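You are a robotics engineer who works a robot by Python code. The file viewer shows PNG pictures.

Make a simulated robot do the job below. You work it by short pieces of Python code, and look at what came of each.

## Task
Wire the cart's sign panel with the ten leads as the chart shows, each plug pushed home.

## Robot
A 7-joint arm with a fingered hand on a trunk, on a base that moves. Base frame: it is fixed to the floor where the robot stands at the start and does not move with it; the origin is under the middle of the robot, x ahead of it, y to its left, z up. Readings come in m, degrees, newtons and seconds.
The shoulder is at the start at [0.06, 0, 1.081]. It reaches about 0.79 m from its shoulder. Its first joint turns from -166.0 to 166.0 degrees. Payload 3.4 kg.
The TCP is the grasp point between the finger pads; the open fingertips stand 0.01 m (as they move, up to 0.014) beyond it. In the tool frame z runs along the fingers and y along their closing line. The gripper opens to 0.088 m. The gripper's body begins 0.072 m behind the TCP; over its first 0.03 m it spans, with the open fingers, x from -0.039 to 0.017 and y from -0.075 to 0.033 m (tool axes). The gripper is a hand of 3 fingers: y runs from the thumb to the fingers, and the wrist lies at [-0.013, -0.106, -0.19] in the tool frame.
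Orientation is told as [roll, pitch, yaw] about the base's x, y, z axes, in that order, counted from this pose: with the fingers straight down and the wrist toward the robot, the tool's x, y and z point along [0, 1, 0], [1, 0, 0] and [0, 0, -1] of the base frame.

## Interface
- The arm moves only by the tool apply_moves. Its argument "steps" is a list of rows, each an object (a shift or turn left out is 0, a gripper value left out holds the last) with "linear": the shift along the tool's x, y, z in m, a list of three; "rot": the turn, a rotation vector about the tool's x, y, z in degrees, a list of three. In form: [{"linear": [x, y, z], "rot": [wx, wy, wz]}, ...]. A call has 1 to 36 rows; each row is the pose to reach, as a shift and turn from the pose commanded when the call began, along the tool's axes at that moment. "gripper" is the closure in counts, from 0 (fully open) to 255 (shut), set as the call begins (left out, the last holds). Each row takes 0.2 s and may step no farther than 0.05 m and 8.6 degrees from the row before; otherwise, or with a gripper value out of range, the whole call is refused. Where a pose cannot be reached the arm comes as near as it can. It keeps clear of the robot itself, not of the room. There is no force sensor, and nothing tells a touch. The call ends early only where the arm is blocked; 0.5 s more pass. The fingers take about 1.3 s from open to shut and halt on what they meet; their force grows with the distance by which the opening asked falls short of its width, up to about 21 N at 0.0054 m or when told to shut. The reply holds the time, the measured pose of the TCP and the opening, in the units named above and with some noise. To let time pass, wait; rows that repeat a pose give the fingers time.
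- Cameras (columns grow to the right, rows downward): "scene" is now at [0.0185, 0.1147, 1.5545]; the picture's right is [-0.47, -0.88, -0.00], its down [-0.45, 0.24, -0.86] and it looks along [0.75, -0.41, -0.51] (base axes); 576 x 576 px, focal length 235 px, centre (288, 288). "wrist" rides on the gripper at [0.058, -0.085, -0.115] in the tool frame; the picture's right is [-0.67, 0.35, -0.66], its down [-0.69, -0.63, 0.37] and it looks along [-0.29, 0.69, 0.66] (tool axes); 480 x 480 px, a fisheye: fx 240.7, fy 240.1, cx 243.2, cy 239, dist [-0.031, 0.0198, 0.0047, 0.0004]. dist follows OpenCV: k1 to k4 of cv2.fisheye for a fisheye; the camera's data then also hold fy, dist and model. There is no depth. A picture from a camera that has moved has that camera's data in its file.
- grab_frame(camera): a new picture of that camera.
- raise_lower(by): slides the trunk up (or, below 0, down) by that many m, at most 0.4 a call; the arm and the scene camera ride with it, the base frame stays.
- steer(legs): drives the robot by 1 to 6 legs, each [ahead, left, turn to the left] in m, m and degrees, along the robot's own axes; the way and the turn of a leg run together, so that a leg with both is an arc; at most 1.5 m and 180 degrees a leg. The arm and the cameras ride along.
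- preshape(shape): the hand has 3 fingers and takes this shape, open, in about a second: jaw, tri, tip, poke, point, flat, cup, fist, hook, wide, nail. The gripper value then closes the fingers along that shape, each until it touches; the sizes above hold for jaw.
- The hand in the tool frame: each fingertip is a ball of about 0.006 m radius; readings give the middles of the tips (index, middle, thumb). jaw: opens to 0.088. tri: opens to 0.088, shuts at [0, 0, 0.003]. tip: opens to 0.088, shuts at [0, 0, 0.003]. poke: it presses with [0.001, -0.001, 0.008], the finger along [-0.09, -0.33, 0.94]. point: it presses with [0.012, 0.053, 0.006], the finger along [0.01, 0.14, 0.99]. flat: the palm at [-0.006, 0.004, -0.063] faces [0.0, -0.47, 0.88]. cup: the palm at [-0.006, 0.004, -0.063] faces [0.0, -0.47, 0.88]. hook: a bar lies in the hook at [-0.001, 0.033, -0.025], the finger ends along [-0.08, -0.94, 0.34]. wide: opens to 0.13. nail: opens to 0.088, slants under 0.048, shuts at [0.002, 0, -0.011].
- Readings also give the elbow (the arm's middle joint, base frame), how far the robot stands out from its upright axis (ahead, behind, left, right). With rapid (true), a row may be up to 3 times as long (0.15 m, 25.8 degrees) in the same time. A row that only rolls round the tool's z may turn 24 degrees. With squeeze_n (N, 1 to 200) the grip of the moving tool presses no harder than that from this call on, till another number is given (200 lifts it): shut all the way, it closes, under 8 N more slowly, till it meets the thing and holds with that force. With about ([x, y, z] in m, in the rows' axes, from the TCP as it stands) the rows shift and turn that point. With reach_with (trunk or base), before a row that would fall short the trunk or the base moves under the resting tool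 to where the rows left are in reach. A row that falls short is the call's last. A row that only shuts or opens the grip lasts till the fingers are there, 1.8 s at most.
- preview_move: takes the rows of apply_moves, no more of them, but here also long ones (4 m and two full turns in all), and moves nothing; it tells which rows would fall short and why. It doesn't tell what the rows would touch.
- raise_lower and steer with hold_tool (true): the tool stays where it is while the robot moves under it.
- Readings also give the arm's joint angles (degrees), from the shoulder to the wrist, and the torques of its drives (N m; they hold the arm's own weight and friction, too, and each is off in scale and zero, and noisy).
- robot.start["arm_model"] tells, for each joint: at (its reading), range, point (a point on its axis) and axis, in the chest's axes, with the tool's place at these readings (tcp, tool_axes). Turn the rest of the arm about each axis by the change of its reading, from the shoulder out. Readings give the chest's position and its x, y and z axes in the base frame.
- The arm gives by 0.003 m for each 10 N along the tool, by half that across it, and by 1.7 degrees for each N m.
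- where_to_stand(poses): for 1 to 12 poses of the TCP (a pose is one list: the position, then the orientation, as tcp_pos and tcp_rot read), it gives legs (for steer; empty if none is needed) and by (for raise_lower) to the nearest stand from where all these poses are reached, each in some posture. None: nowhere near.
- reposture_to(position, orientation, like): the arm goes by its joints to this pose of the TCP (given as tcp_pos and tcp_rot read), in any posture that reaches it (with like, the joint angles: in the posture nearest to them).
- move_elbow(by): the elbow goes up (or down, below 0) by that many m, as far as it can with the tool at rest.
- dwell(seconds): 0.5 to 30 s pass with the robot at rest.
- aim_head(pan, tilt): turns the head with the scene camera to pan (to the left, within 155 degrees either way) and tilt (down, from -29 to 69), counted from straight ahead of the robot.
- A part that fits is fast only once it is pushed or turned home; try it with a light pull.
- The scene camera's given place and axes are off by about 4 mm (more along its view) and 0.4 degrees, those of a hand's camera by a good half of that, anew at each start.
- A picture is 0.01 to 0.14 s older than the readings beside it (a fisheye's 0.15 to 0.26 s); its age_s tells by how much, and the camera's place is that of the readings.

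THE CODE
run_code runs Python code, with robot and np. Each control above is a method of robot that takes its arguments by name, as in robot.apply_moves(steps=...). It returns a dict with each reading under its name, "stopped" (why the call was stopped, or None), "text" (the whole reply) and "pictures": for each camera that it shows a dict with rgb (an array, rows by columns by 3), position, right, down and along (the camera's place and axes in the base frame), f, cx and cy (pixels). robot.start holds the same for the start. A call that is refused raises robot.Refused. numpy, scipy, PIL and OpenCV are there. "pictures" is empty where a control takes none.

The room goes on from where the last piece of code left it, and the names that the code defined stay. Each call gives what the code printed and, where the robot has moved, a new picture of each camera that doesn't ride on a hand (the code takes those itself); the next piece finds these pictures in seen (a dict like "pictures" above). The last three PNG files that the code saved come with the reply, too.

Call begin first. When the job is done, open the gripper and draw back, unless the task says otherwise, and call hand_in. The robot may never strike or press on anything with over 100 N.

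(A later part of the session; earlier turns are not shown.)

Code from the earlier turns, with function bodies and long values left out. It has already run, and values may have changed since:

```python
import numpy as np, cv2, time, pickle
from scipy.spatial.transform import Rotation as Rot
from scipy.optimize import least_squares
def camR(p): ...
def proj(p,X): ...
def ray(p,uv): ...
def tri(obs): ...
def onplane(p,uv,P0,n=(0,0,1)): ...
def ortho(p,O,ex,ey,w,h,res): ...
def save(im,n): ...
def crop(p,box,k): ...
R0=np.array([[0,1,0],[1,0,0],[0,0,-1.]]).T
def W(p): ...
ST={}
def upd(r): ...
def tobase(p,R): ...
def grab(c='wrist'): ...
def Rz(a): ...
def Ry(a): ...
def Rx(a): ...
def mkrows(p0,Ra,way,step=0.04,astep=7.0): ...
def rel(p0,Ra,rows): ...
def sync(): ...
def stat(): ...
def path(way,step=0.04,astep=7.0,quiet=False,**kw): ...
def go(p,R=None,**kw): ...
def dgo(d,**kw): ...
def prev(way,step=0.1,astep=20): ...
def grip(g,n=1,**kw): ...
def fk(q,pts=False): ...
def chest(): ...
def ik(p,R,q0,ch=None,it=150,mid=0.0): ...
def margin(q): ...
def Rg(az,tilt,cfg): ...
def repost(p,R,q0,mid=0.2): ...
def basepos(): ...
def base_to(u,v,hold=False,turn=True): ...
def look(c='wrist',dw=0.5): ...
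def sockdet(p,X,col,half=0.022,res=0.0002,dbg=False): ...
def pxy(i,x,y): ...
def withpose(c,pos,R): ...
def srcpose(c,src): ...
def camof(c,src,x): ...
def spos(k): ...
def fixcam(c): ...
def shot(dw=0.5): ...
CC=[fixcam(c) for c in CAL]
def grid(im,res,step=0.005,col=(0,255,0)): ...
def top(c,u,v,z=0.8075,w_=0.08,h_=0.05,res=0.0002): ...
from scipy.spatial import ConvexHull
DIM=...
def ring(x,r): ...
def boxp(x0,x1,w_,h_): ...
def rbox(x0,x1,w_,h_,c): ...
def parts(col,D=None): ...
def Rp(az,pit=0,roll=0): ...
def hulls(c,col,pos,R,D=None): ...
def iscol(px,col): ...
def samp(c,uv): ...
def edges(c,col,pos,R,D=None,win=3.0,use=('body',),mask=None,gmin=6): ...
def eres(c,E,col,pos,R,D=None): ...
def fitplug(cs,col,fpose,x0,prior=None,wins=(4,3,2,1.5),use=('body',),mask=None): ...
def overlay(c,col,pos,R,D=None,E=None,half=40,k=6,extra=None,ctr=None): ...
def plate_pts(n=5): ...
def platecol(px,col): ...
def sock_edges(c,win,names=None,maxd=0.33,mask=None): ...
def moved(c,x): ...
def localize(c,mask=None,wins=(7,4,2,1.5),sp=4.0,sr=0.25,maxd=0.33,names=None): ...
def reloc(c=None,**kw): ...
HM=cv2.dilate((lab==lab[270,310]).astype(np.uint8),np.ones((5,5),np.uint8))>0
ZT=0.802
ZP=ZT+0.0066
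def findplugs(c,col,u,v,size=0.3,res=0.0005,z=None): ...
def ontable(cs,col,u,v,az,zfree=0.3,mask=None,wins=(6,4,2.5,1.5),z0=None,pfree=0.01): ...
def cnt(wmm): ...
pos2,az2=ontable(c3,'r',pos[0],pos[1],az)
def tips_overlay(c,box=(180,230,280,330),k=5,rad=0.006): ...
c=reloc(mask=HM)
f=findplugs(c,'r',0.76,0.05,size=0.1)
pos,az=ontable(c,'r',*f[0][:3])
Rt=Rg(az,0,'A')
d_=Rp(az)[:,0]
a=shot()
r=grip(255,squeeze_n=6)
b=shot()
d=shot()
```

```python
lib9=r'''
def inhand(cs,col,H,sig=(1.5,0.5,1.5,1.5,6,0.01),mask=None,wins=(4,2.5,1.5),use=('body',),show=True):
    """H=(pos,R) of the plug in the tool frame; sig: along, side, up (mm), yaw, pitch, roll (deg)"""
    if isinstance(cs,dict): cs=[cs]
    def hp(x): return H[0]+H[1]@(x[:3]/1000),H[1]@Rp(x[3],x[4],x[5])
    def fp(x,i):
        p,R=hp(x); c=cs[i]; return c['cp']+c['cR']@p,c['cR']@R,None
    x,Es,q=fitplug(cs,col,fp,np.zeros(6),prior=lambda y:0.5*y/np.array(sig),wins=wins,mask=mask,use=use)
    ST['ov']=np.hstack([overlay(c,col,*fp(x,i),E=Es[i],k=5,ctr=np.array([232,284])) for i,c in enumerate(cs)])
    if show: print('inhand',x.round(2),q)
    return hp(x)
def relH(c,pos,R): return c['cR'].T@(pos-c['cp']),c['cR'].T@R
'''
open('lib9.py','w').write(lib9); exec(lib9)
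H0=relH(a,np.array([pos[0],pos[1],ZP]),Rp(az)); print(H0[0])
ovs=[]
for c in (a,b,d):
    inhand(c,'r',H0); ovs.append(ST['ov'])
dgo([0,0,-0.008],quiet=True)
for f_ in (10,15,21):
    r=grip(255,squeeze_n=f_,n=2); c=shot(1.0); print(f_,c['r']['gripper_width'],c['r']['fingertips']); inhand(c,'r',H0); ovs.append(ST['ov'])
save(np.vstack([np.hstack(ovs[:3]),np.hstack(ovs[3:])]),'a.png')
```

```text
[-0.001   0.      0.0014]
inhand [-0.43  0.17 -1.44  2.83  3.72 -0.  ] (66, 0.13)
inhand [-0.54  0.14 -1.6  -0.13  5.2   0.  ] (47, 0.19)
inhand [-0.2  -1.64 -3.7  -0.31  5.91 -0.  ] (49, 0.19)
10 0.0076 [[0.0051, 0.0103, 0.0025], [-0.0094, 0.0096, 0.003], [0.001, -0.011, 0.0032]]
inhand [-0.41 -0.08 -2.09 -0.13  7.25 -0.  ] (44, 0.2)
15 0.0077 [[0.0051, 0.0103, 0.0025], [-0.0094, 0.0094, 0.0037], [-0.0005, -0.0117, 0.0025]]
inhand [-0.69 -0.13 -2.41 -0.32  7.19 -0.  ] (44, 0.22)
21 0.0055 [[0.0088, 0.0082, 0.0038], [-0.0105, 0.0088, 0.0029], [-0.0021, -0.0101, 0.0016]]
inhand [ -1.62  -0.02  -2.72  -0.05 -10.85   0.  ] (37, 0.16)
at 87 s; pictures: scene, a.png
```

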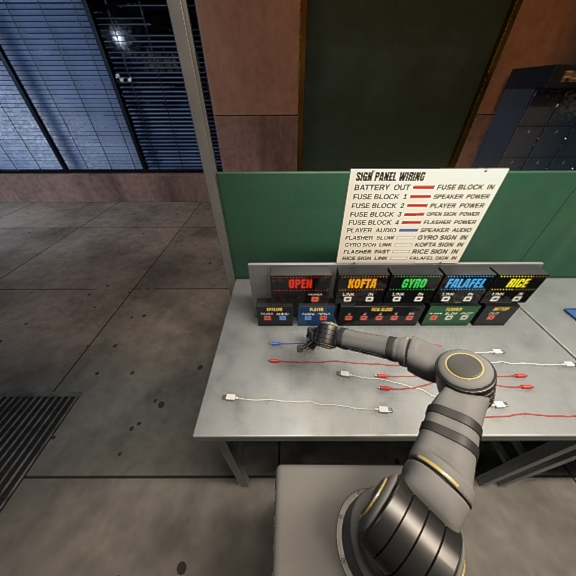

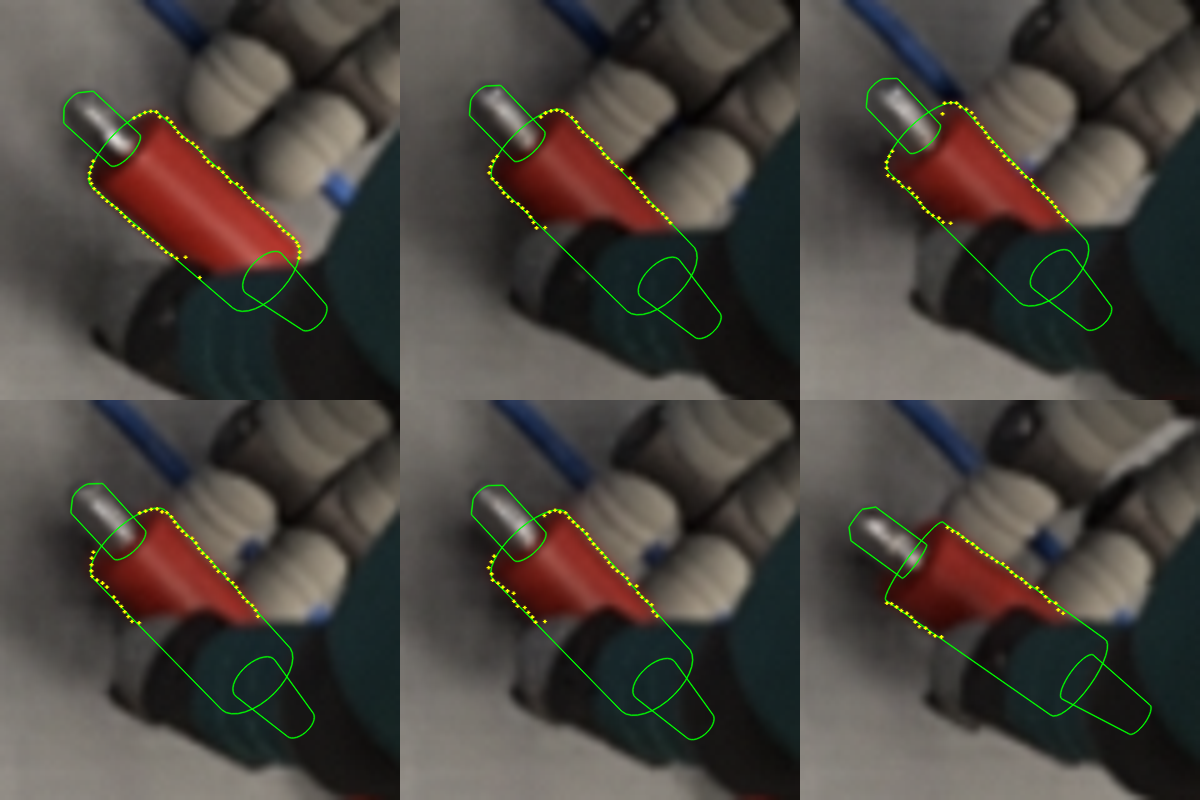

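```python
grip(255,squeeze_n=8)
dgo([0,0,0.012],quiet=True)
go([0.735,0.02,ZT+0.025],Rg(45,0,'A'),step=0.02)
e=shot()
go([0.735,0.02,ZT+0.0105],step=0.008,quiet=True)
grip(cnt(22)); dgo([0,0,0.05],step=0.015)
g=shot()
save(np.hstack([crop(e,(80,130,380,430),2),crop(g,(80,130,380,430),2)]),'a.png')
ims=[]
for sh in ('nail','tip','tri'):
    r=upd(robot.preshape(shape=sh)); row=[]
    for wmm in (30,20,13,6):
        r=grip(cnt(wmm)); c=shot(); print(sh,wmm,r['gripper_width'],r['fingertips']); row.append(crop(c,(170,200,330,360),2))
    ims.append(np.hstack(row))
save(np.vstack(ims),'b.png')
```

```text
t 90.9 p [0.735  0.0192 0.8267] err mm [ 0.0435 -0.7764 -0.3   ] aerr [ 0.1 -0.3  0.6] w 0.0071 q [38.7, 79.1, 72.2, 103.6, -118.8, 83.5, 114.7]
t 95.0 p [0.7341 0.0193 0.8615] err mm [-0.9388 -0.7049 -1.    ] aerr [ 0.1 -0.2  0.6] w 0.0212 q [40.2, 75.9, 76.2, 104.9, -115.1, 85.7, 112.5]
nail 30 0.0293 [[0.0012, 0.0199, -0.0101], [-0.0068, -0.0021, -0.0401], [0.0014, -0.0212, -0.0117]]
nail 20 0.0199 [[0.0014, 0.0149, -0.0105], [-0.0072, -0.0028, -0.0407], [0.0018, -0.0164, -0.012]]
nail 13 0.0124 [[0.0034, 0.0121, -0.0101], [-0.0078, -0.0038, -0.0398], [0.0028, -0.0112, -0.012]]
nail 6 0.0059 [[0.0035, 0.0089, -0.0101], [-0.0062, -0.0032, -0.0386], [0.0017, -0.0088, -0.0121]]
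tip 30 0.0314 [[-0.0003, 0.0203, 0.0033], [-0.0066, -0.0027, -0.0396], [0.001, -0.0211, 0.0022]]
tip 20 0.0184 [[0.0, 0.0157, 0.003], [-0.0089, -0.0032, -0.0409], [0.0007, -0.0174, 0.0027]]
tip 13 0.0148 [[0.0008, 0.011, 0.003], [-0.0072, -0.0038, -0.0387], [0.0008, -0.0133, 0.0015]]
tip 6 0.0077 [[0.0008, 0.0088, 0.003], [-0.0072, -0.0038, -0.0387], [0.0015, -0.0105, 0.0029]]
tri 30 0.0285 [[0.0077, 0.0217, 0.0029], [-0.0069, 0.0192, 0.0032], [0.0, -0.0188, 0.0019]]
tri 20 0.0213 [[0.0077, 0.0159, 0.0034], [-0.0077, 0.017, 0.003], [-0.0001, -0.0157, 0.0018]]
tri 13 0.0119 [[0.0071, 0.0106, 0.0036], [-0.0061, 0.0116, 0.0035], [-0.0009, -0.0105, 0.0017]]
tri 6 0.0043 [[0.0071, 0.0091, 0.0041], [-0.0066, 0.0094, 0.0043], [-0.0006, -0.0098, 0.0023]]
at 122 s; pictures: scene, a.png, b.png
```

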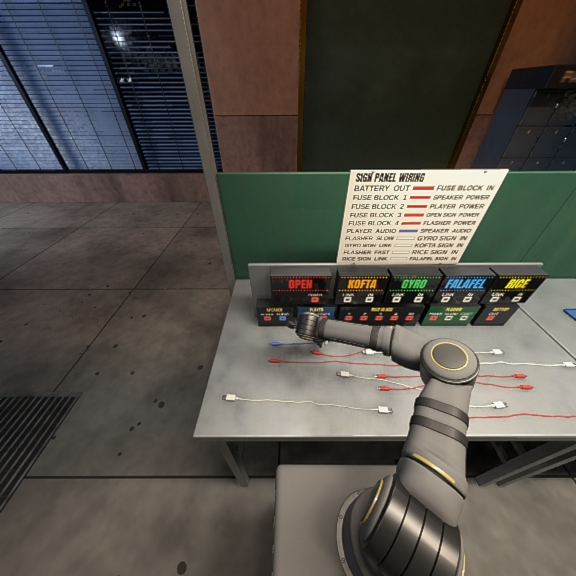

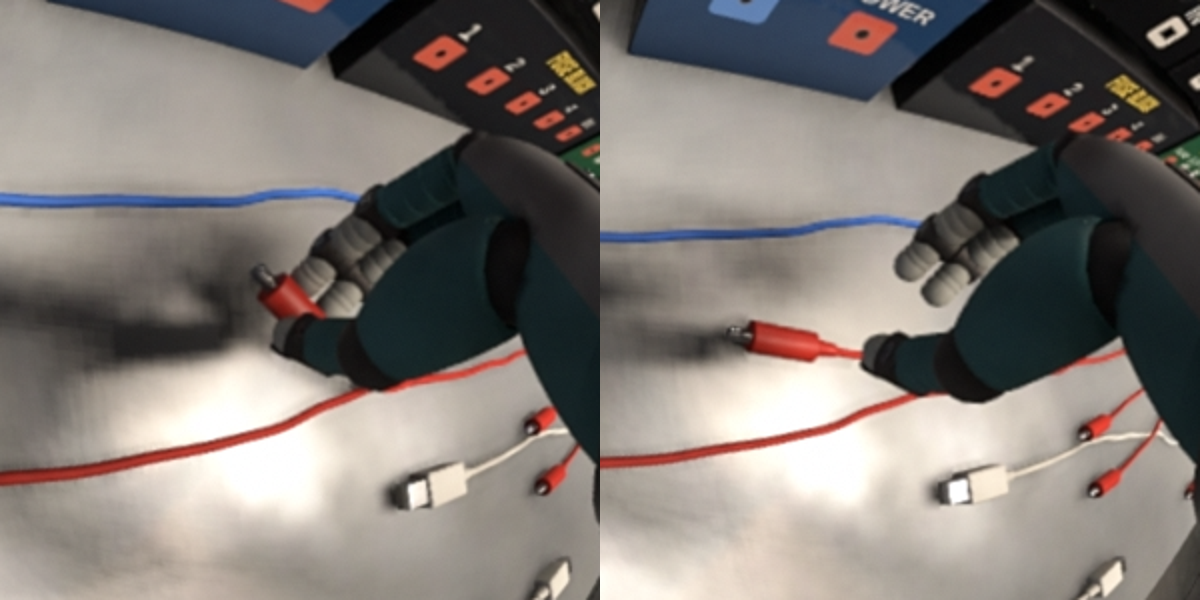

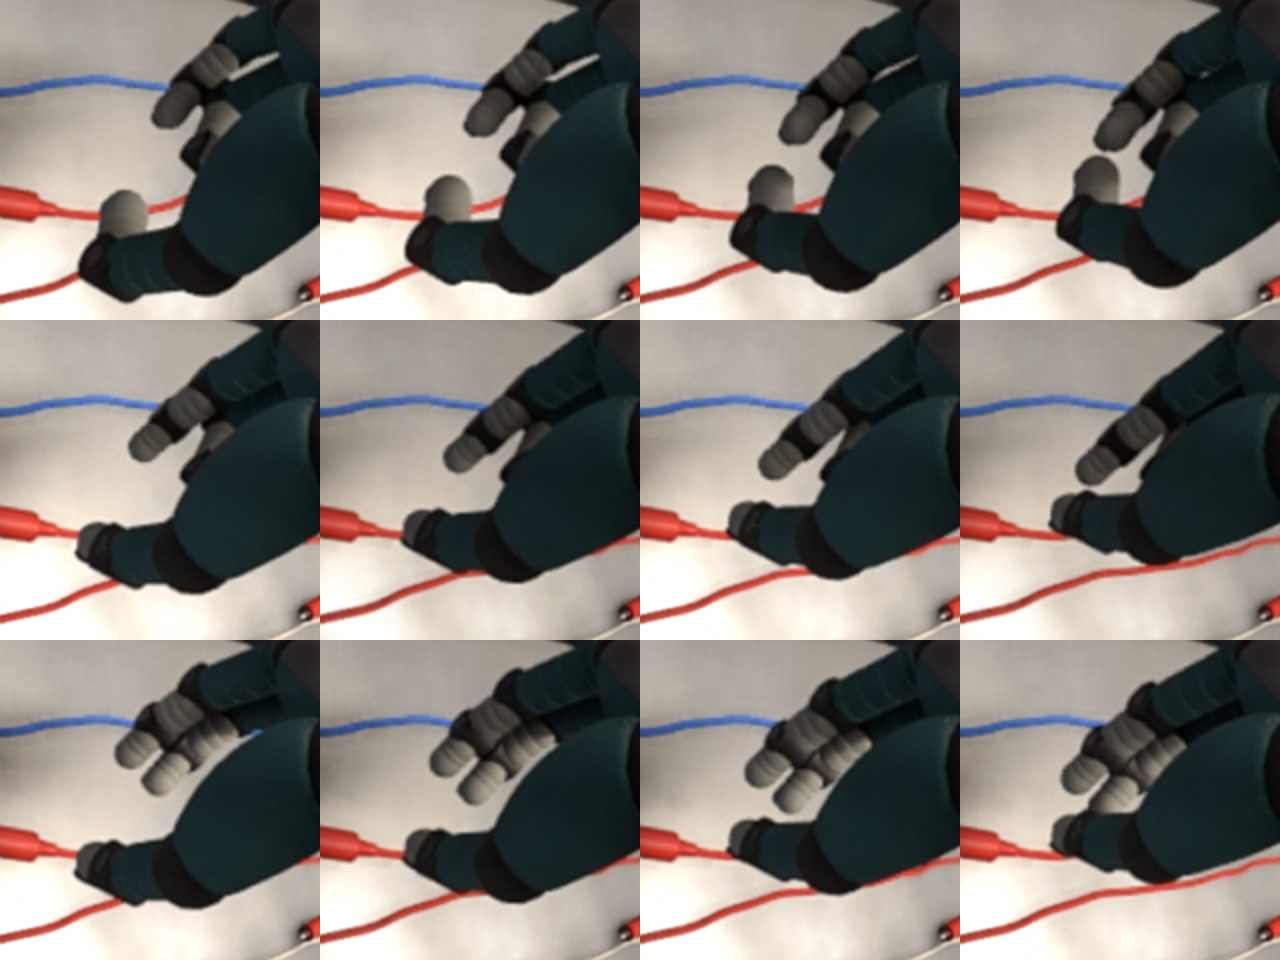

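```python
lib10=r'''
TILT=18; ROLL=4.5
def RG(az,tilt=None,roll=None):
    """cfg B hand for a plug pointing to az; rolled so that the thumb comes down"""
    return Rz(az)@Rx(ROLL if roll is None else roll)@Rg(0,TILT if tilt is None else tilt,'B')
def tips_w(R,tips): return np.array(tips)@R.T*1000
'''
open('lib10.py','w').write(lib10); exec(lib10)
print(tips_w(RG(0),[[.0046,.0162,.0031],[-.0092,.0165,.0033],[-.0003,-.017,.0024]]))
upd(robot.preshape(shape='jaw')); grip(cnt(21))
path([((0.735,-0.05,0.89),R0),((0.775,-0.30,0.86),RG(-88))])
c=reloc(mask=HM); f=findplugs(c,'b',0.785,-0.275,size=0.12); print(f)
pos,az=ontable(c,'b',*f[0][:3]); save(ST['ov'],'a.png'); save(crop(c,(0,0,480,480),2),'w.png')
```

```text
[[ -3.4169  16.4929  -3.0852]
 [  9.7695  16.4723   1.    ]
 [  1.027  -16.7758  -3.5169]]
t 128.0 p [ 0.7781 -0.3019  0.8585] err mm [ 3.0596 -1.8892 -1.5   ] aerr [0.3 0.  0.4] w 0.021 q [75.6, 77.3, 71.1, 87.1, -107.1, 34.5, 19.4]
loc [ 1.53 -1.12 -1.58 -0.07  0.04 -0.03 -0.15] ({'FB1': 44, 'FB2': 44, 'FB3': 44, 'FB4': 44, 'KIN': 34, 'GLINK': 44, 'GIN': 8}, 0.12)
[(np.float64(0.7878), np.float64(-0.2718), np.float64(-86.0), 511)]
plug [ 0.7876 -0.2728  0.8084] az -88.1 pit -0.0 (72, 0.09)
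at 128 s; pictures: scene, a.png, w.png
```

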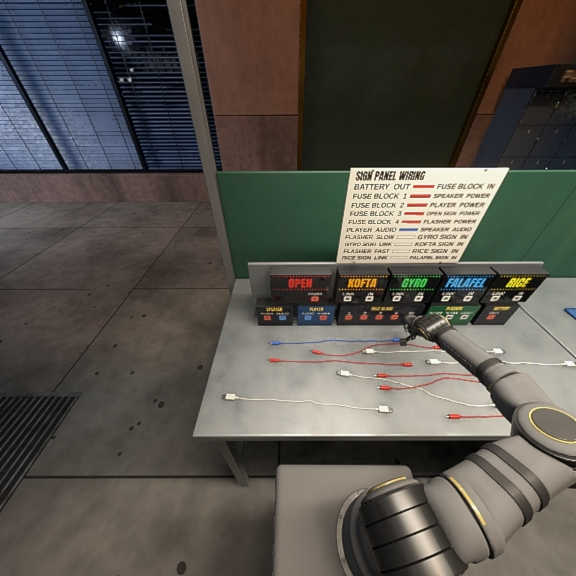

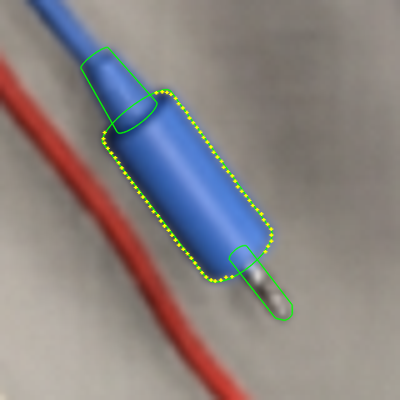

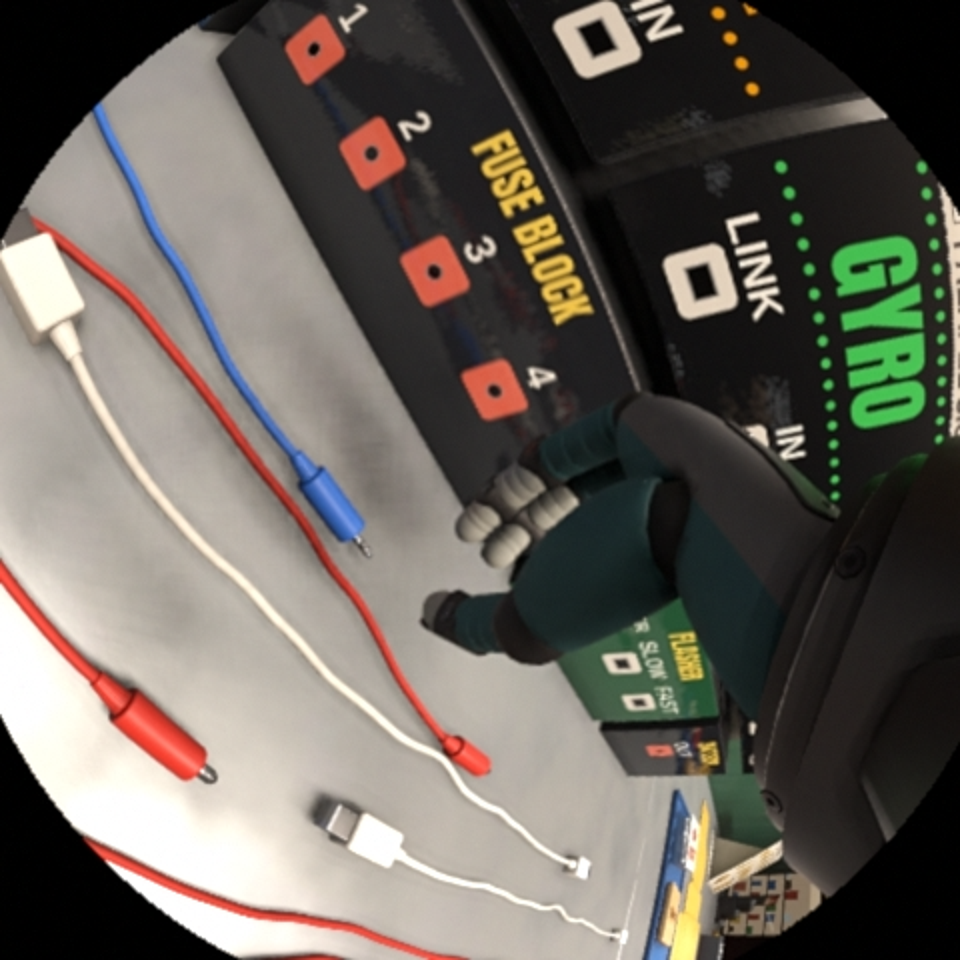

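```python
DOFF=0.0065; HG=0.0082
def gpose(pos,az,side=0.0,h=HG,doff=None):
    R=Rp(az); p=pos-(DOFF if doff is None else doff)*R[:,0]+side*R[:,1]; p[2]=ZT+h; return p,RG(az)
grip(cnt(19))
p,R=gpose(pos,az,side=0.0015)
go(p+[0,0,0.012],R,step=0.02,quiet=True)
c=reloc(mask=HM); pos,az=ontable(c,'b',pos[0],pos[1],az)
p,R=gpose(pos,az,side=0.0015)
go(p,R,step=0.005)
a=shot(); print(localize(a,mask=HM)[1:],a['r']['fingertips'])
p,R=gpose(pos,az); go(p,R,quiet=True)
r=grip(255,squeeze_n=7); 
b=shot(); print(localize(b,mask=HM)[1:],b['r']['gripper_width'],b['r']['fingertips'])
H0=relH(b,np.array([pos[0],pos[1],ZP]),Rp(az))
dgo([0,0,0.016],step=0.008); print(ST['r']['fingertips'])
d=shot()
ovs=[]
for c in (a,b,d):
    inhand(c,'b',H0); ovs.append(ST['ov'])
save(np.vstack([np.hstack([crop(c,(192,244,272,324),5) for c in (a,b,d)]),np.hstack(ovs)]),'a.png')
```

```text
loc [-0.15 -0.05  0.34 -0.04  0.15  0.1  -0.17] ({'FB1': 44, 'FB2': 44, 'FB3': 44, 'KIN': 44, 'GLINK': 44}, 0.12)
plug [ 0.7874 -0.2729  0.8086] az -88.1 pit -0.0 (42, 0.14)
t 132.1 p [ 0.7897 -0.2661  0.8115] err mm [1.0559 0.226  1.3   ] aerr [ 0.2 -0.2  0.6] w 0.0187 q [70.4, 82.8, 67.9, 86.6, -120.2, 34.7, 31.2]
(array([ 0.1471,  0.0015,  1.4862, -0.1113,  0.0837,  0.0778, -0.1706]), ({'FB1': 36, 'FB2': 44, 'FB3': 44, 'KIN': 44, 'GLINK': 44, 'GIN': 8}, 0.12)) [[0.0044, 0.0152, 0.0037], [-0.0087, 0.0148, 0.0025], [-0.0003, -0.0161, 0.002]]
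(array([ 0.2194,  0.4291,  1.3452, -0.1575,  0.0751,  0.0415, -0.1609]), ({'FB1': 36, 'FB2': 44, 'FB3': 44, 'KIN': 44, 'GLINK': 44, 'GIN': 11}, 0.12)) 0.0083 [[0.0051, 0.0083, 0.0043], [-0.0089, 0.0072, 0.0028], [-0.001, -0.012, 0.0016]]
t 137.1 p [ 0.7885 -0.2662  0.8263] err mm [1.2905 0.2448 0.1   ] aerr [ 0.2 -0.1  0.5] w 0.0082 q [71.2, 80.6, 68.6, 88.1, -118.0, 35.3, 30.6]
[[0.0051, 0.0083, 0.0043], [-0.0089, 0.0072, 0.0028], [-0.001, -0.012, 0.0016]]
inhand [ 1.49  0.   -3.19 -0.   -0.03 -0.  ] (42, 0.13)
inhand [ 2.36 -0.09 -3.6   0.19  1.35  0.  ] (34, 0.31)
inhand [-0.   -0.03 -2.21  0.01 -0.59  0.  ] (14, 0.15)
at 138 s; pictures: scene, a.png
```

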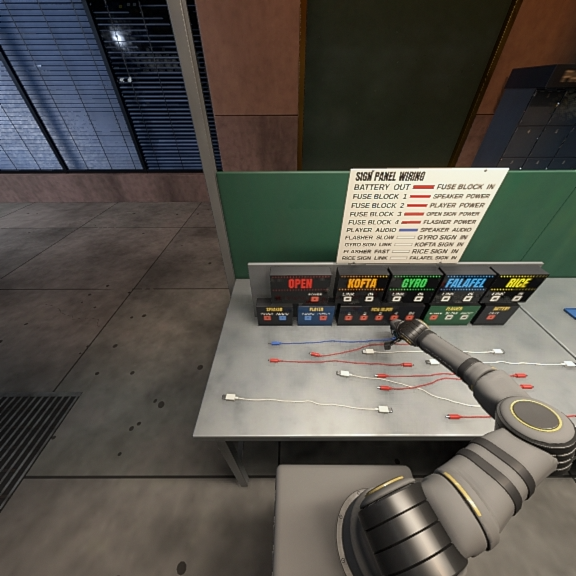

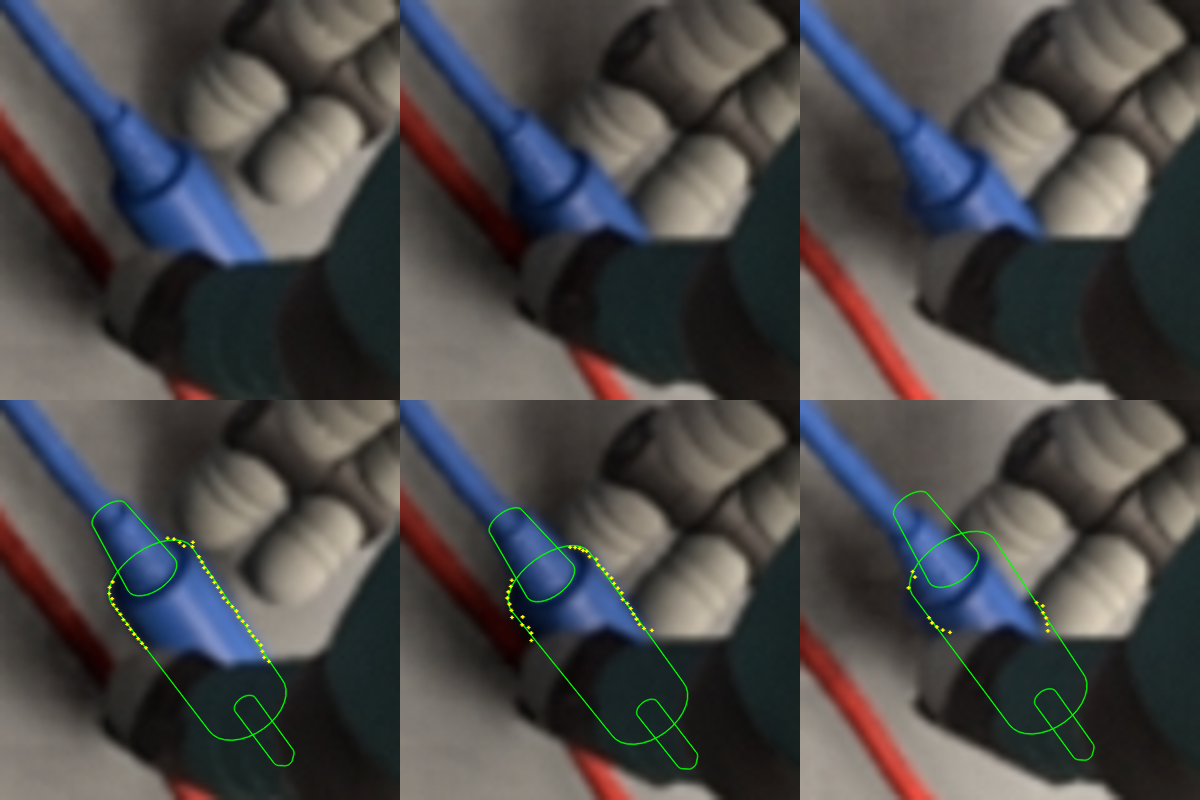

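```python
HB=(H0[0].copy(),H0[1].copy()); refs=[a,b,d]
path([((0.775,-0.24,0.86),RG(-60)),((0.78,-0.10,0.875),RG(-10)),((0.79,0.062,0.86),RG(0))],step=0.025,astep=5)
c=reloc(mask=HM); print(c['r']['fingertips'])
save(crop(c,(0,0,480,480),2),'w.png')
save(np.hstack([crop(x_,(192,244,272,324),6) for x_ in (b,d,c)]),'a.png')
```

```text
t 143.7 p [0.7882 0.0613 0.862 ] err mm [-1.7747 -0.6726  2.    ] aerr [ 0.4 -0.1  0.3] w 0.007 q [47.6, 96.2, 89.4, 79.1, -63.5, 54.6, -75.3]
loc [ 0.38  1.24  1.25  0.21 -0.01 -0.2  -0.11] ({'PAUD': 33, 'PPOW': 44, 'OPOW': 11}, 0.08)
[[0.005, 0.0081, 0.0032], [-0.0091, 0.0072, 0.0034], [-0.001, -0.012, 0.0016]]
at 144 s; pictures: scene, w.png, a.png
```

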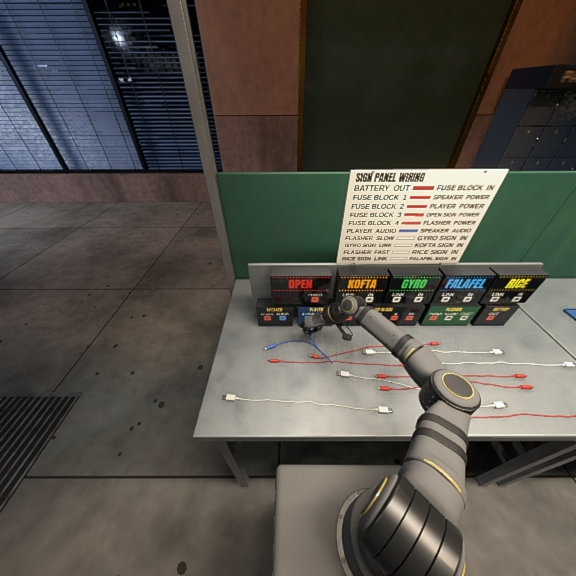

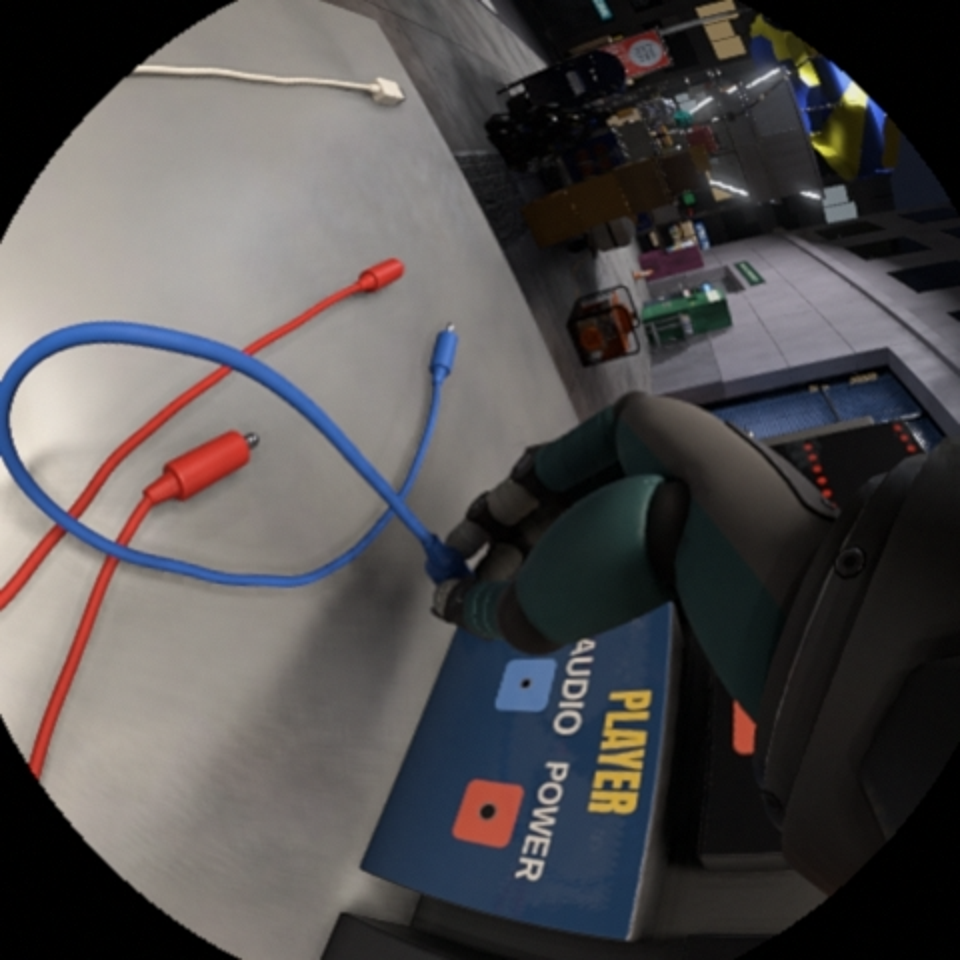

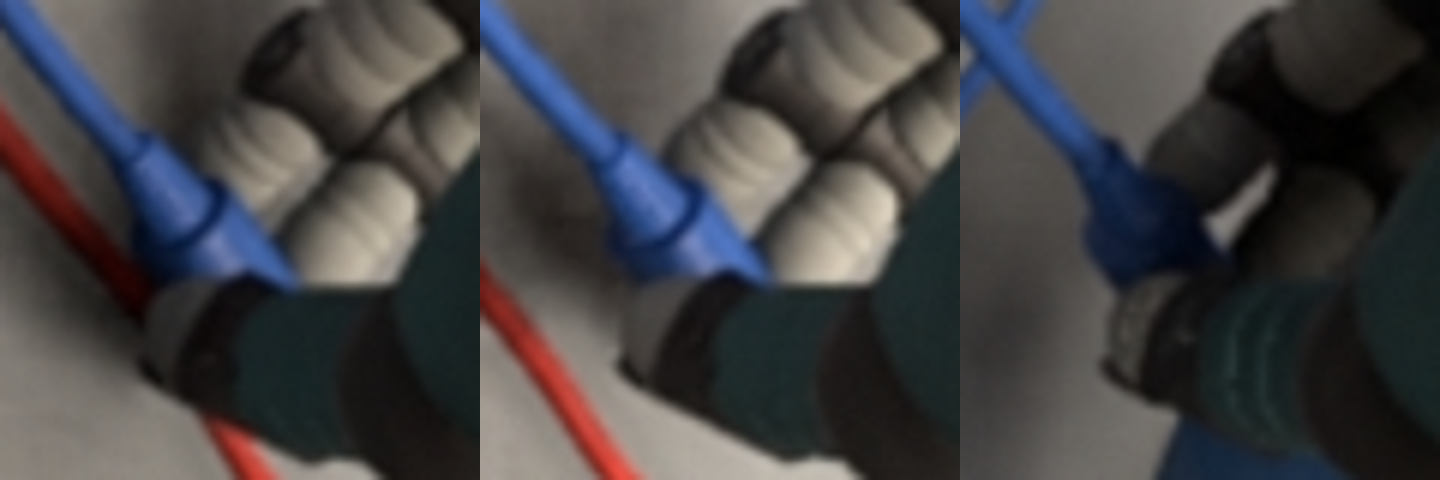

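```python
def mshot(n=6,dw=0.5):
    c=shot(dw); A=[c['rgb'].astype(np.float32)]
    for i in range(n-1): A.append(robot.grab_frame(camera='wrist')['pictures']['wrist']['rgb'].astype(np.float32))
    c['f32']=np.mean(A,0); c['sd']=np.std(A,0); c['rgb']=np.round(c['f32']).astype(np.uint8); return c
t0=time.time(); m=mshot(8); print(time.time()-t0,m['sd'][260:300,210:250].mean(),m['sd'][100:200,100:200].mean())
def bright(im,g=0.55): return (255*(im/255.)**g).astype(np.uint8)
def chroma(im,col):
    f=im.astype(float)+6; s=f.sum(-1); x=(f[...,2] if col=='b' else f[...,0])/s
    return np.repeat(((x-0.25)*700).clip(0,255).astype(np.uint8)[...,None],3,-1)
box=(200,255,256,311)
save(np.vstack([np.hstack([bright(crop(x_,box,8)) for x_ in (b,d,m)]),np.hstack([chroma(crop(x_,box,8),'b') for x_ in (b,d,m)])]),'a.png')
```

```text
10.677102088928223 2.7074401 7.85857
at 145 s; pictures: scene, a.png
```

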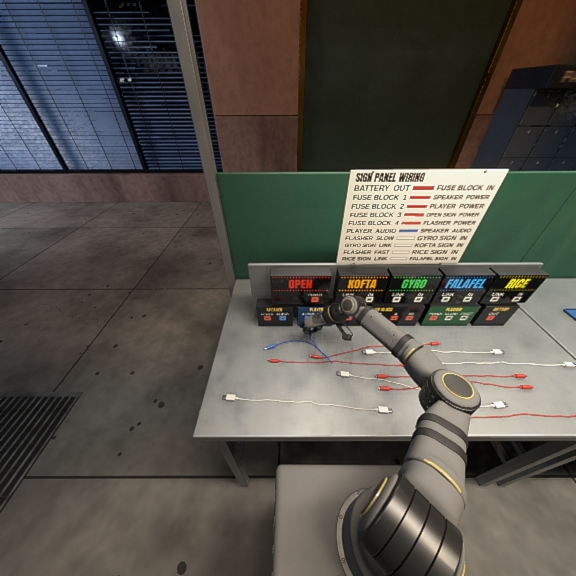

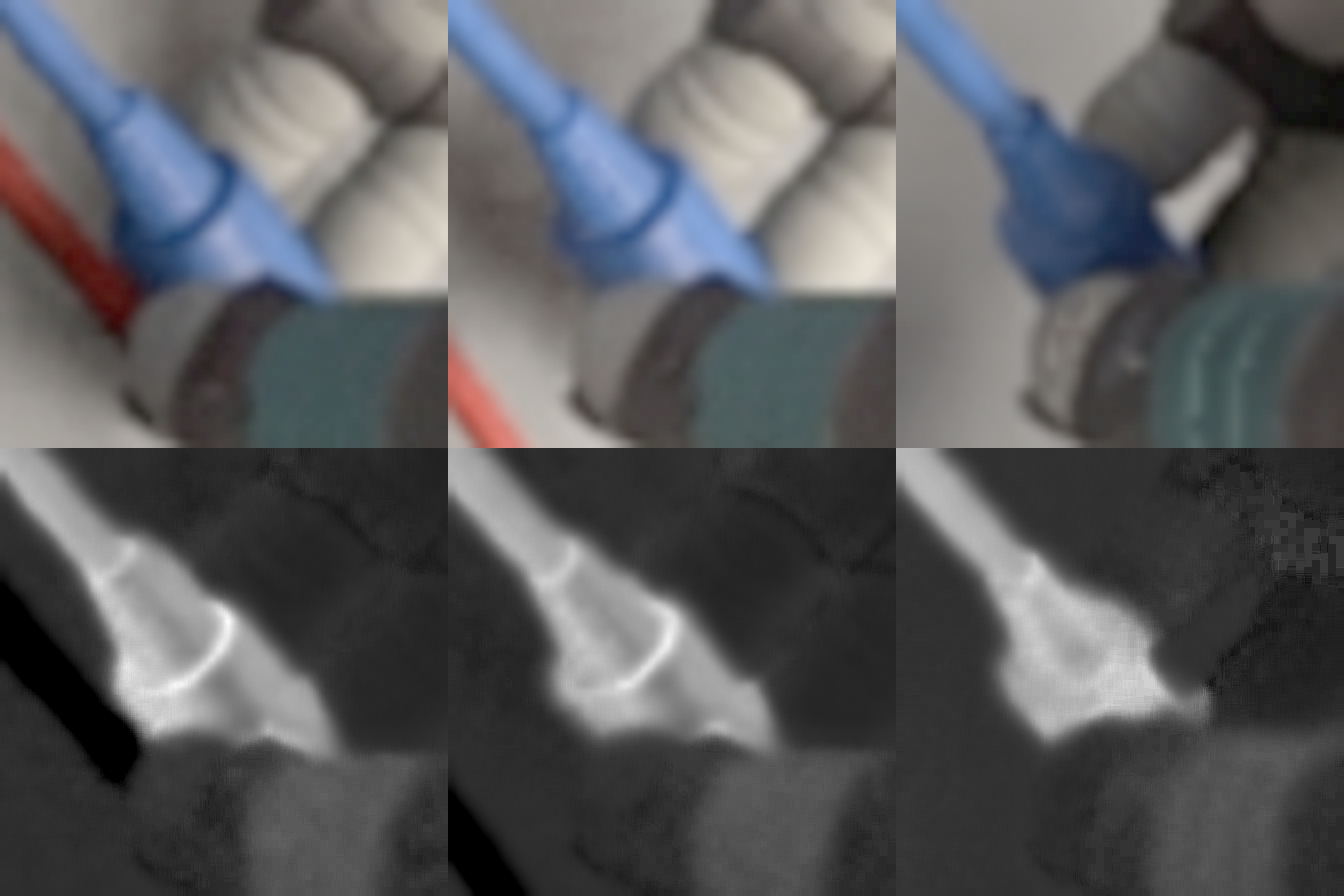

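```python
lib11=r'''
from scipy.special import ndtr
for k_ in 'rbw': DIM[k_].update(b0=0.0042,b1=0.0027,bl=0.010,cr=0.002)
def parts(col,D=None):
    D=D or DIM[col]; h=D['L']/2
    boot=np.vstack([ring(-h,D['b0']),ring(-h-D['bl'],D['b1'])])
    if col=='w':
        return {'body':rbox(-h,h,D['Wd'],D['H'],0.0012),'pin':boxp(h,h+D['pl'],D['pw'],D['ph']),'boot':boot}
    return {'body':np.vstack([ring(-h,D['R']),ring(h,D['R'])]),'pin':np.vstack([ring(h,D['pr']),ring(h+D['pl']-0.0012,D['pr']),ring(h+D['pl'],D['pr']*0.55)]),'boot':boot}
def chrom(c,col):
    f=c.get('f32',c['rgb']).astype(float)
    return (f[...,2]-0.6*f[...,0]-0.45*f[...,1]) if col=='b' else (f[...,0]*0.92-0.5*f[...,1]-0.5*f[...,2])
def sdist(c,P,Q):
    eq=ConvexHull(proj(c,P)).equations; return (Q@eq[:,:2].T+eq[:,2]).max(1)
def sil(c,col,pos,R,D,Q):
    D=D or DIM[col]; P=parts(col,D); h=D['L']/2
    cab=np.vstack([ring(-h,D['cr']),ring(-h-0.03,D['cr'])])
    return [sdist(c,X@R.T+pos,Q) for X in (P['body'],P['boot'],cab,P['pin'])]
def area_setup(c,col,pos,R,D,mask,band):
    q=proj(c,pos); xs,ys=np.meshgrid(np.arange(int(q[0])-45,int(q[0])+46),np.arange(int(q[1])-45,int(q[1])+46))
    Q=np.stack([xs.ravel(),ys.ravel()],1); Q=Q[(Q.min(1)>=0)&(Q.max(1)<480)]
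    sb,so,sc,sp=sil(c,col,pos,R,D,Q); s=np.minimum(np.minimum(sb,so),sc)
    D=D or DIM[col]
    e=proj(c,pos-R[:,0]*(D['L']/2+D['bl']+0.004)); ax=q-e; L=np.linalg.norm(ax); ax/=L
    al=(Q-e)@ax; lat=(Q-e)@np.array([-ax[1],ax[0]])
    keep=(s<band)&(s>-band)&(al>0)&(sp>1.5)
    if mask is not None: keep&=~mask[Q[:,1],Q[:,0]]
    Q=Q[keep]; al=al[keep]/L; side=lat[keep]>0
    # shading: piecewise linear along the axis, per side
    kn=np.linspace(0,1.6,7); B=np.maximum(0,1-np.abs(al[:,None]-kn[None])/(kn[1]-kn[0]))
    B=np.hstack([B*side[:,None],B*~side[:,None]])
    return Q,B,chrom(c,col)[Q[:,1],Q[:,0]]
def area_res(c,col,pos,R,D,S,sig=0.85):
    Q,B,y=S; sb,so,sc,sp=sil(c,col,pos,R,D,Q); a=ndtr(-np.minimum(np.minimum(sb,so),sc)/sig)
    A=np.hstack([B*a[:,None],(1-a)[:,None]]); sc_=max(np.percentile(y,80),5)
    reg=np.eye(A.shape[1])*0.3; t=np.r_[np.full(A.shape[1]-1,sc_),0]
    w=np.linalg.solve(A.T@A+reg.T@reg,A.T@y+reg.T@reg@t)
    return (A@w-y)/sc_/0.08
def afit(cs,col,fpose,x0,prior,mask=None,bands=(4,2.5,2.5)):
    x=np.array(x0,float)
    for band in bands:
        Ss=[area_setup(c,col,*fpose(x,i),mask,band) for i,c in enumerate(cs)]
        def f(y):
            r=np.concatenate([area_res(c,col,*fpose(y,i),S) for i,(c,S) in enumerate(zip(cs,Ss))])
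            r=np.sign(r)*1.5*np.sqrt(np.log1p((r/1.5)**2))
            return np.r_[r*0.4,prior(y)]
        o=least_squares(f,x,diff_step=None,x_scale=1.0,max_nfev=25); x=o.x
    n=sum(len(S[0]) for S in Ss)
    return x,np.sqrt(np.diag(np.linalg.pinv(o.jac.T@o.jac))),(n,round(float(np.sqrt(np.mean(o.fun[:n]**2))/0.4),2))
def polymask(P,dil=2):
    m=np.zeros((480,480),np.uint8); cv2.fillPoly(m,[np.round(np.array(P)).astype(np.int32)],1)
    return cv2.dilate(m,cv2.getStructuringElement(cv2.MORPH_ELLIPSE,(2*dil+1,2*dil+1)))>0
TM=polymask([(215,304),(215,297),(218,291),(225,289.5),(235,289),(240,291),(256,290),(262,270),(330,270),(330,340),(250,330)])
'''
open('lib11.py','w').write(lib11); exec(lib11)
for col,c0,az_ in [('b',(0.7878,-0.274),-87.6),('r',(0.683,-0.274),-91.6)]:
    cs=[CC[i] for i in (0,1,4,6,7,8)]
    def fp(x,i):
        D=dict(DIM[col])
        for j,k in enumerate(['L','R','b0','b1','bl','cr']): D[k]+=x[4+j]/1000
        return np.array([c0[0],c0[1],0.809])+x[:3]/1000+np.r_[x[10+2*i:12+2*i]/1000,0],Rp(az_+x[3]),D
    t0=time.time(); x,sd_,q=afit(cs,col,fp,np.zeros(22),lambda y:np.r_[y[:10]/5,y[10:]/0.5],bands=(3,2.5)); print(col,x[:10].round(2),sd_[:10].round(2),q,time.time()-t0); print(fp(x,0)[2])
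```

```text
b [ 0.23 -0.01  0.06  0.38 -0.18 -0.42 -0.21 -0.26  1.02  0.24] [0.64 0.22 0.84 0.11 0.18 0.04 0.08 0.09 0.38 0.09] (2822, 0.83) 23.373844861984253
{'L': np.float64(0.027317606991886397), 'R': np.float64(0.0059836242431786655), 'pl': 0.014, 'pr': 0.00175, 'b0': np.float64(0.003989826821454833), 'b1': np.float64(0.0024407842221705264), 'bl': np.float64(0.011018731845840022), 'cr': np.float64(0.002235069708051552)}
r [-0.33  0.    1.66 -0.01 -0.58 -0.43 -0.26 -0.42  0.68 -0.12] [0.26 0.21 0.89 0.08 0.17 0.04 0.07 0.07 0.18 0.07] (3511, 0.64) 22.85380458831787
{'L': np.float64(0.02692187593451709), 'R': np.float64(0.005966985145244275), 'pl': 0.0095, 'pr': 0.00275, 'b0': np.float64(0.003939373318683525), 'b1': np.float64(0.0022776600178912483), 'bl': np.float64(0.010682958412148887), 'cr': np.float64(0.0018829895030004087)}
at 145 s; pictures: none, as the robot has not moved
```

```python
DIMA={k:dict(DIM[k],L=0.0271,R=0.006,b0=0.00395,b1=0.00235,bl=0.0108,cr=0.002) for k in 'rb'}
def inhand2(c,col,H,sig,mask=None,show=True,bands=(4,2.5,2.5)):
    def hp(x): return H[0]+H[1]@(x[:3]/1000),H[1]@Rp(x[3],x[4])
    def fp(x,i):
        p,R=hp(x); return c['cp']+c['cR']@p,c['cR']@R,DIMA[col]
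    x,sd_,q=afit([c],col,fp,np.zeros(5),lambda y:y/np.array(sig),mask=TM if mask is None else mask,bands=bands)
    cb=dict(c); cb['rgb']=bright(c['rgb'],0.65)
    ST['ov']=overlay(cb,col,*fp(x,0),k=6,half=33,ctr=np.array([230,282]))
    if show: print('inhand',x.round(2),'sd',sd_.round(2),q)
    return hp(x)
ovs=[]
al=localize(a,mask=HM)[0]; bl=localize(b,mask=HM)[0]
Ha=inhand2(al,'b',relH(al,np.array([pos[0],pos[1],ZP]),Rp(az)),(3,3,0.2,3,0.5)); ovs.append(ST['ov'])
Hb=inhand2(bl,'b',relH(bl,np.array([pos[0],pos[1],ZP]),Rp(az)),(3,3,0.2,3,0.5)); ovs.append(ST['ov'])
Hd=inhand2(d,'b',Hb,(1,0.3,2,1,6)); ovs.append(ST['ov'])
Hm=inhand2(m,'b',Hb,(1,0.3,2,1,6)); ovs.append(ST['ov'])
save(np.hstack(ovs),'a.png')
for H in (Ha,Hb,Hd,Hm): print(H[0]*1000,RG(0)@H[0]*1000,RG(0)@H[1][:,0])
```

```text
inhand [ 0.15  0.55  0.03  0.86 -0.01] sd [0.25 0.24 0.2  0.6  0.48] (349, 1.0)
inhand [-0.37 -1.53 -0.    2.79  0.13] sd [0.27 0.25 0.2  0.6  0.48] (331, 1.24)
inhand [-0.09 -0.01 -0.5  -0.04  0.37] sd [0.33 0.28 0.29 0.87 1.  ] (336, 1.11)
inhand [-0.02 -0.02 -1.63  0.98 -3.68] sd [0.34 0.28 0.33 0.81 0.89] (316, 1.26)
[-5.3918 -1.3352  4.8776] [ 6.6352 -1.0979 -3.0683] [ 0.9999  0.0137 -0.0021]
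[-5.3481 -1.9931  4.7019] [ 6.5393 -1.7657 -2.9668] [ 0.9989  0.0479 -0.0003]
[-5.1069 -2.0503  5.1488] [ 6.4481 -1.7836 -3.4694] [0.9989 0.0472 0.0061]
[-4.8303 -2.1437  6.2425] [ 6.5229 -1.7884 -4.5988] [ 0.9958  0.065  -0.0645]
at 145 s; pictures: a.png
```

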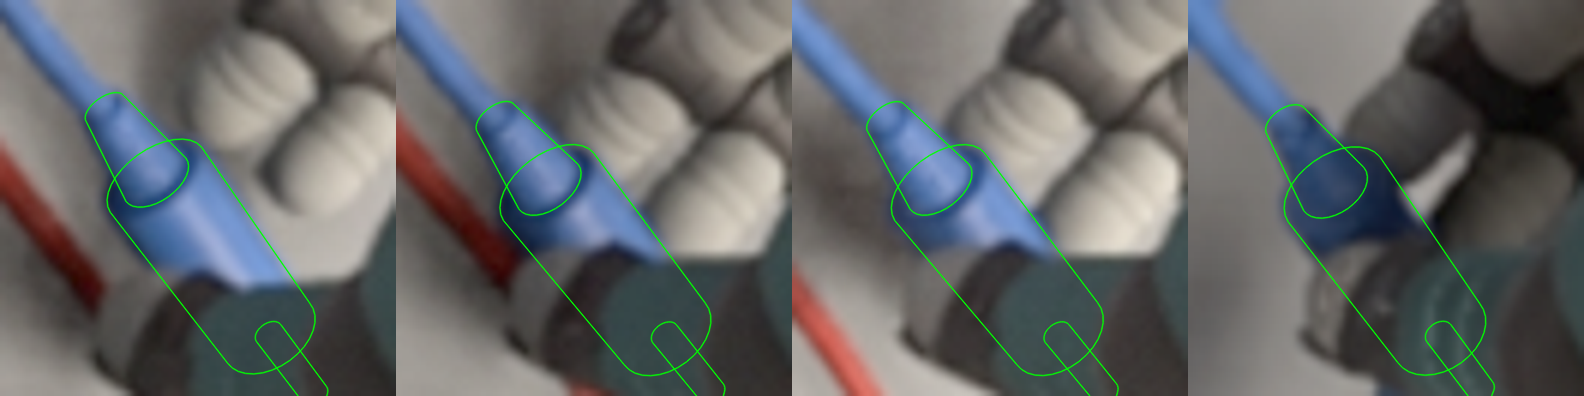

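```python
lib12=r'''
def aim(k,col,H,gap,dv=0,dz=0,Rt=None):
    """tool pose that puts the pin's tip gap before socket k"""
    if Rt is None:
        ax=RG(0)@H[1][:,0]; w_=np.cross(ax,[1,0,0]); s=np.linalg.norm(w_)
        Rt=Rot.from_rotvec(w_/max(s,1e-9)*np.arcsin(s)).as_matrix()@RG(0)
    tip=H[0]+H[1][:,0]*(0.014+DIM[col]['pl'])
    return spos(k)+np.array([-gap,dv,dz])-Rt@tip,Rt
def tipw(c,col,H): return c['cp']+c['cR']@(H[0]+H[1][:,0]*(0.014+DIM[col]['pl']))
'''
open('lib12.py','w').write(lib12); exec(lib12)
go(*aim('PAUD','b',Hm,0.008),step=0.012)
c=reloc(mask=HM); H=inhand2(c,'b',Hb,(1,0.3,2,1,6))
p,R=aim('PAUD','b',H,0.003); go(p,R,step=0.005)
c=reloc(mask=HM); H=inhand2(c,'b',Hb,(1,0.3,2,1,6)); print('tip',(tipw(c,'b',H)-spos('PAUD'))*1000)
save(crop(c,(0,0,480,480),2),'w.png')
ovs=[ST['ov']]; SEQ=[c]
for gap in (0.001,-0.001,-0.003):
    p,_=aim('PAUD','b',H,gap,Rt=R); go(p,R,quiet=True)
    c=shot(); cl,x,q=localize(c,mask=HM); SEQ.append(c); print(gap,x.round(2),q,c['r']['fingertips'],c['r']['joint torques'])
    inhand2(c,'b',H,(2,0.3,2,1,6)); ovs.append(ST['ov'])
save(np.hstack(ovs),'a.png')
```

```text
t 145.9 p [0.8217 0.0617 0.856 ] err mm [-0.6408 -2.5363  0.3276] aerr [ 0.2 -0.1  0.7] w 0.007 q [44.0, 96.6, 88.9, 73.5, -64.7, 50.2, -76.5]
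loc [-0.74 -0.19  1.04  0.11  0.06 -0.05 -0.1 ] ({'SPOW': 44, 'PAUD': 16, 'PPOW': 44}, 0.1)
inhand [-0.3  -0.04 -1.3   0.71 -2.67] sd [0.34 0.28 0.34 0.92 1.11] (324, 1.41)
t 147.4 p [0.8263 0.0634 0.8557] err mm [-1.428  -0.7578  0.2257] aerr [ 0.3 -0.6  0.3] w 0.007 q [42.1, 96.8, 89.2, 70.4, -63.8, 51.2, -77.6]
loc [ 0.18  0.37  0.11  0.13  0.01 -0.2  -0.1 ] ({'SPOW': 44, 'PAUD': 14, 'PPOW': 44}, 0.11)
inhand [-0.13 -0.07 -1.52  0.68 -3.11] sd [0.35 0.28 0.36 0.91 1.13] (323, 1.44)
tip [-2.644   0.213  -0.3251]
0.001 [ 0.04  0.02 -0.42 -0.25  0.03  0.06 -0.1 ] ({'SPOW': 44, 'PAUD': 14, 'PPOW': 44}, 0.11) [[0.005, 0.0081, 0.0032], [-0.0091, 0.0072, 0.0034], [-0.001, -0.012, 0.0016]] [0.13, -12.31, 5.95, 0.79, 0.32, -0.29, 0.01]
inhand [-0.08 -0.05 -0.25  0.88 -1.74] sd [0.4  0.29 0.36 0.85 1.02] (313, 1.47)
-0.001 [-0.33  0.44  0.24 -0.26  0.01  0.08 -0.08] ({'SPOW': 44, 'PAUD': 14, 'PPOW': 44}, 0.09) [[0.005, 0.0081, 0.0032], [-0.0091, 0.0072, 0.0034], [-0.001, -0.012, 0.0016]] [0.26, -12.36, 6.13, 0.56, 0.2, -0.56, -0.05]
inhand [-0.36 -0.05 -0.8   0.5  -3.65] sd [0.4  0.29 0.37 0.85 0.98] (313, 1.34)
-0.003 [-0.79  0.01  0.23 -0.26  0.01  0.07 -0.09] ({'SPOW': 44, 'PAUD': 14, 'PPOW': 44}, 0.1) [[0.005, 0.0081, 0.0032], [-0.0105, 0.0073, 0.0019], [-0.0002, -0.0105, 0.0015]] [0.26, -12.82, 5.53, 0.09, 0.05, -0.77, -0.06]
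inhand [-1.88 -0.03 -1.    0.3  -3.72] sd [0.38 0.29 0.37 0.88 0.98] (333, 1.36)
at 151 s; pictures: scene, w.png, a.png
```

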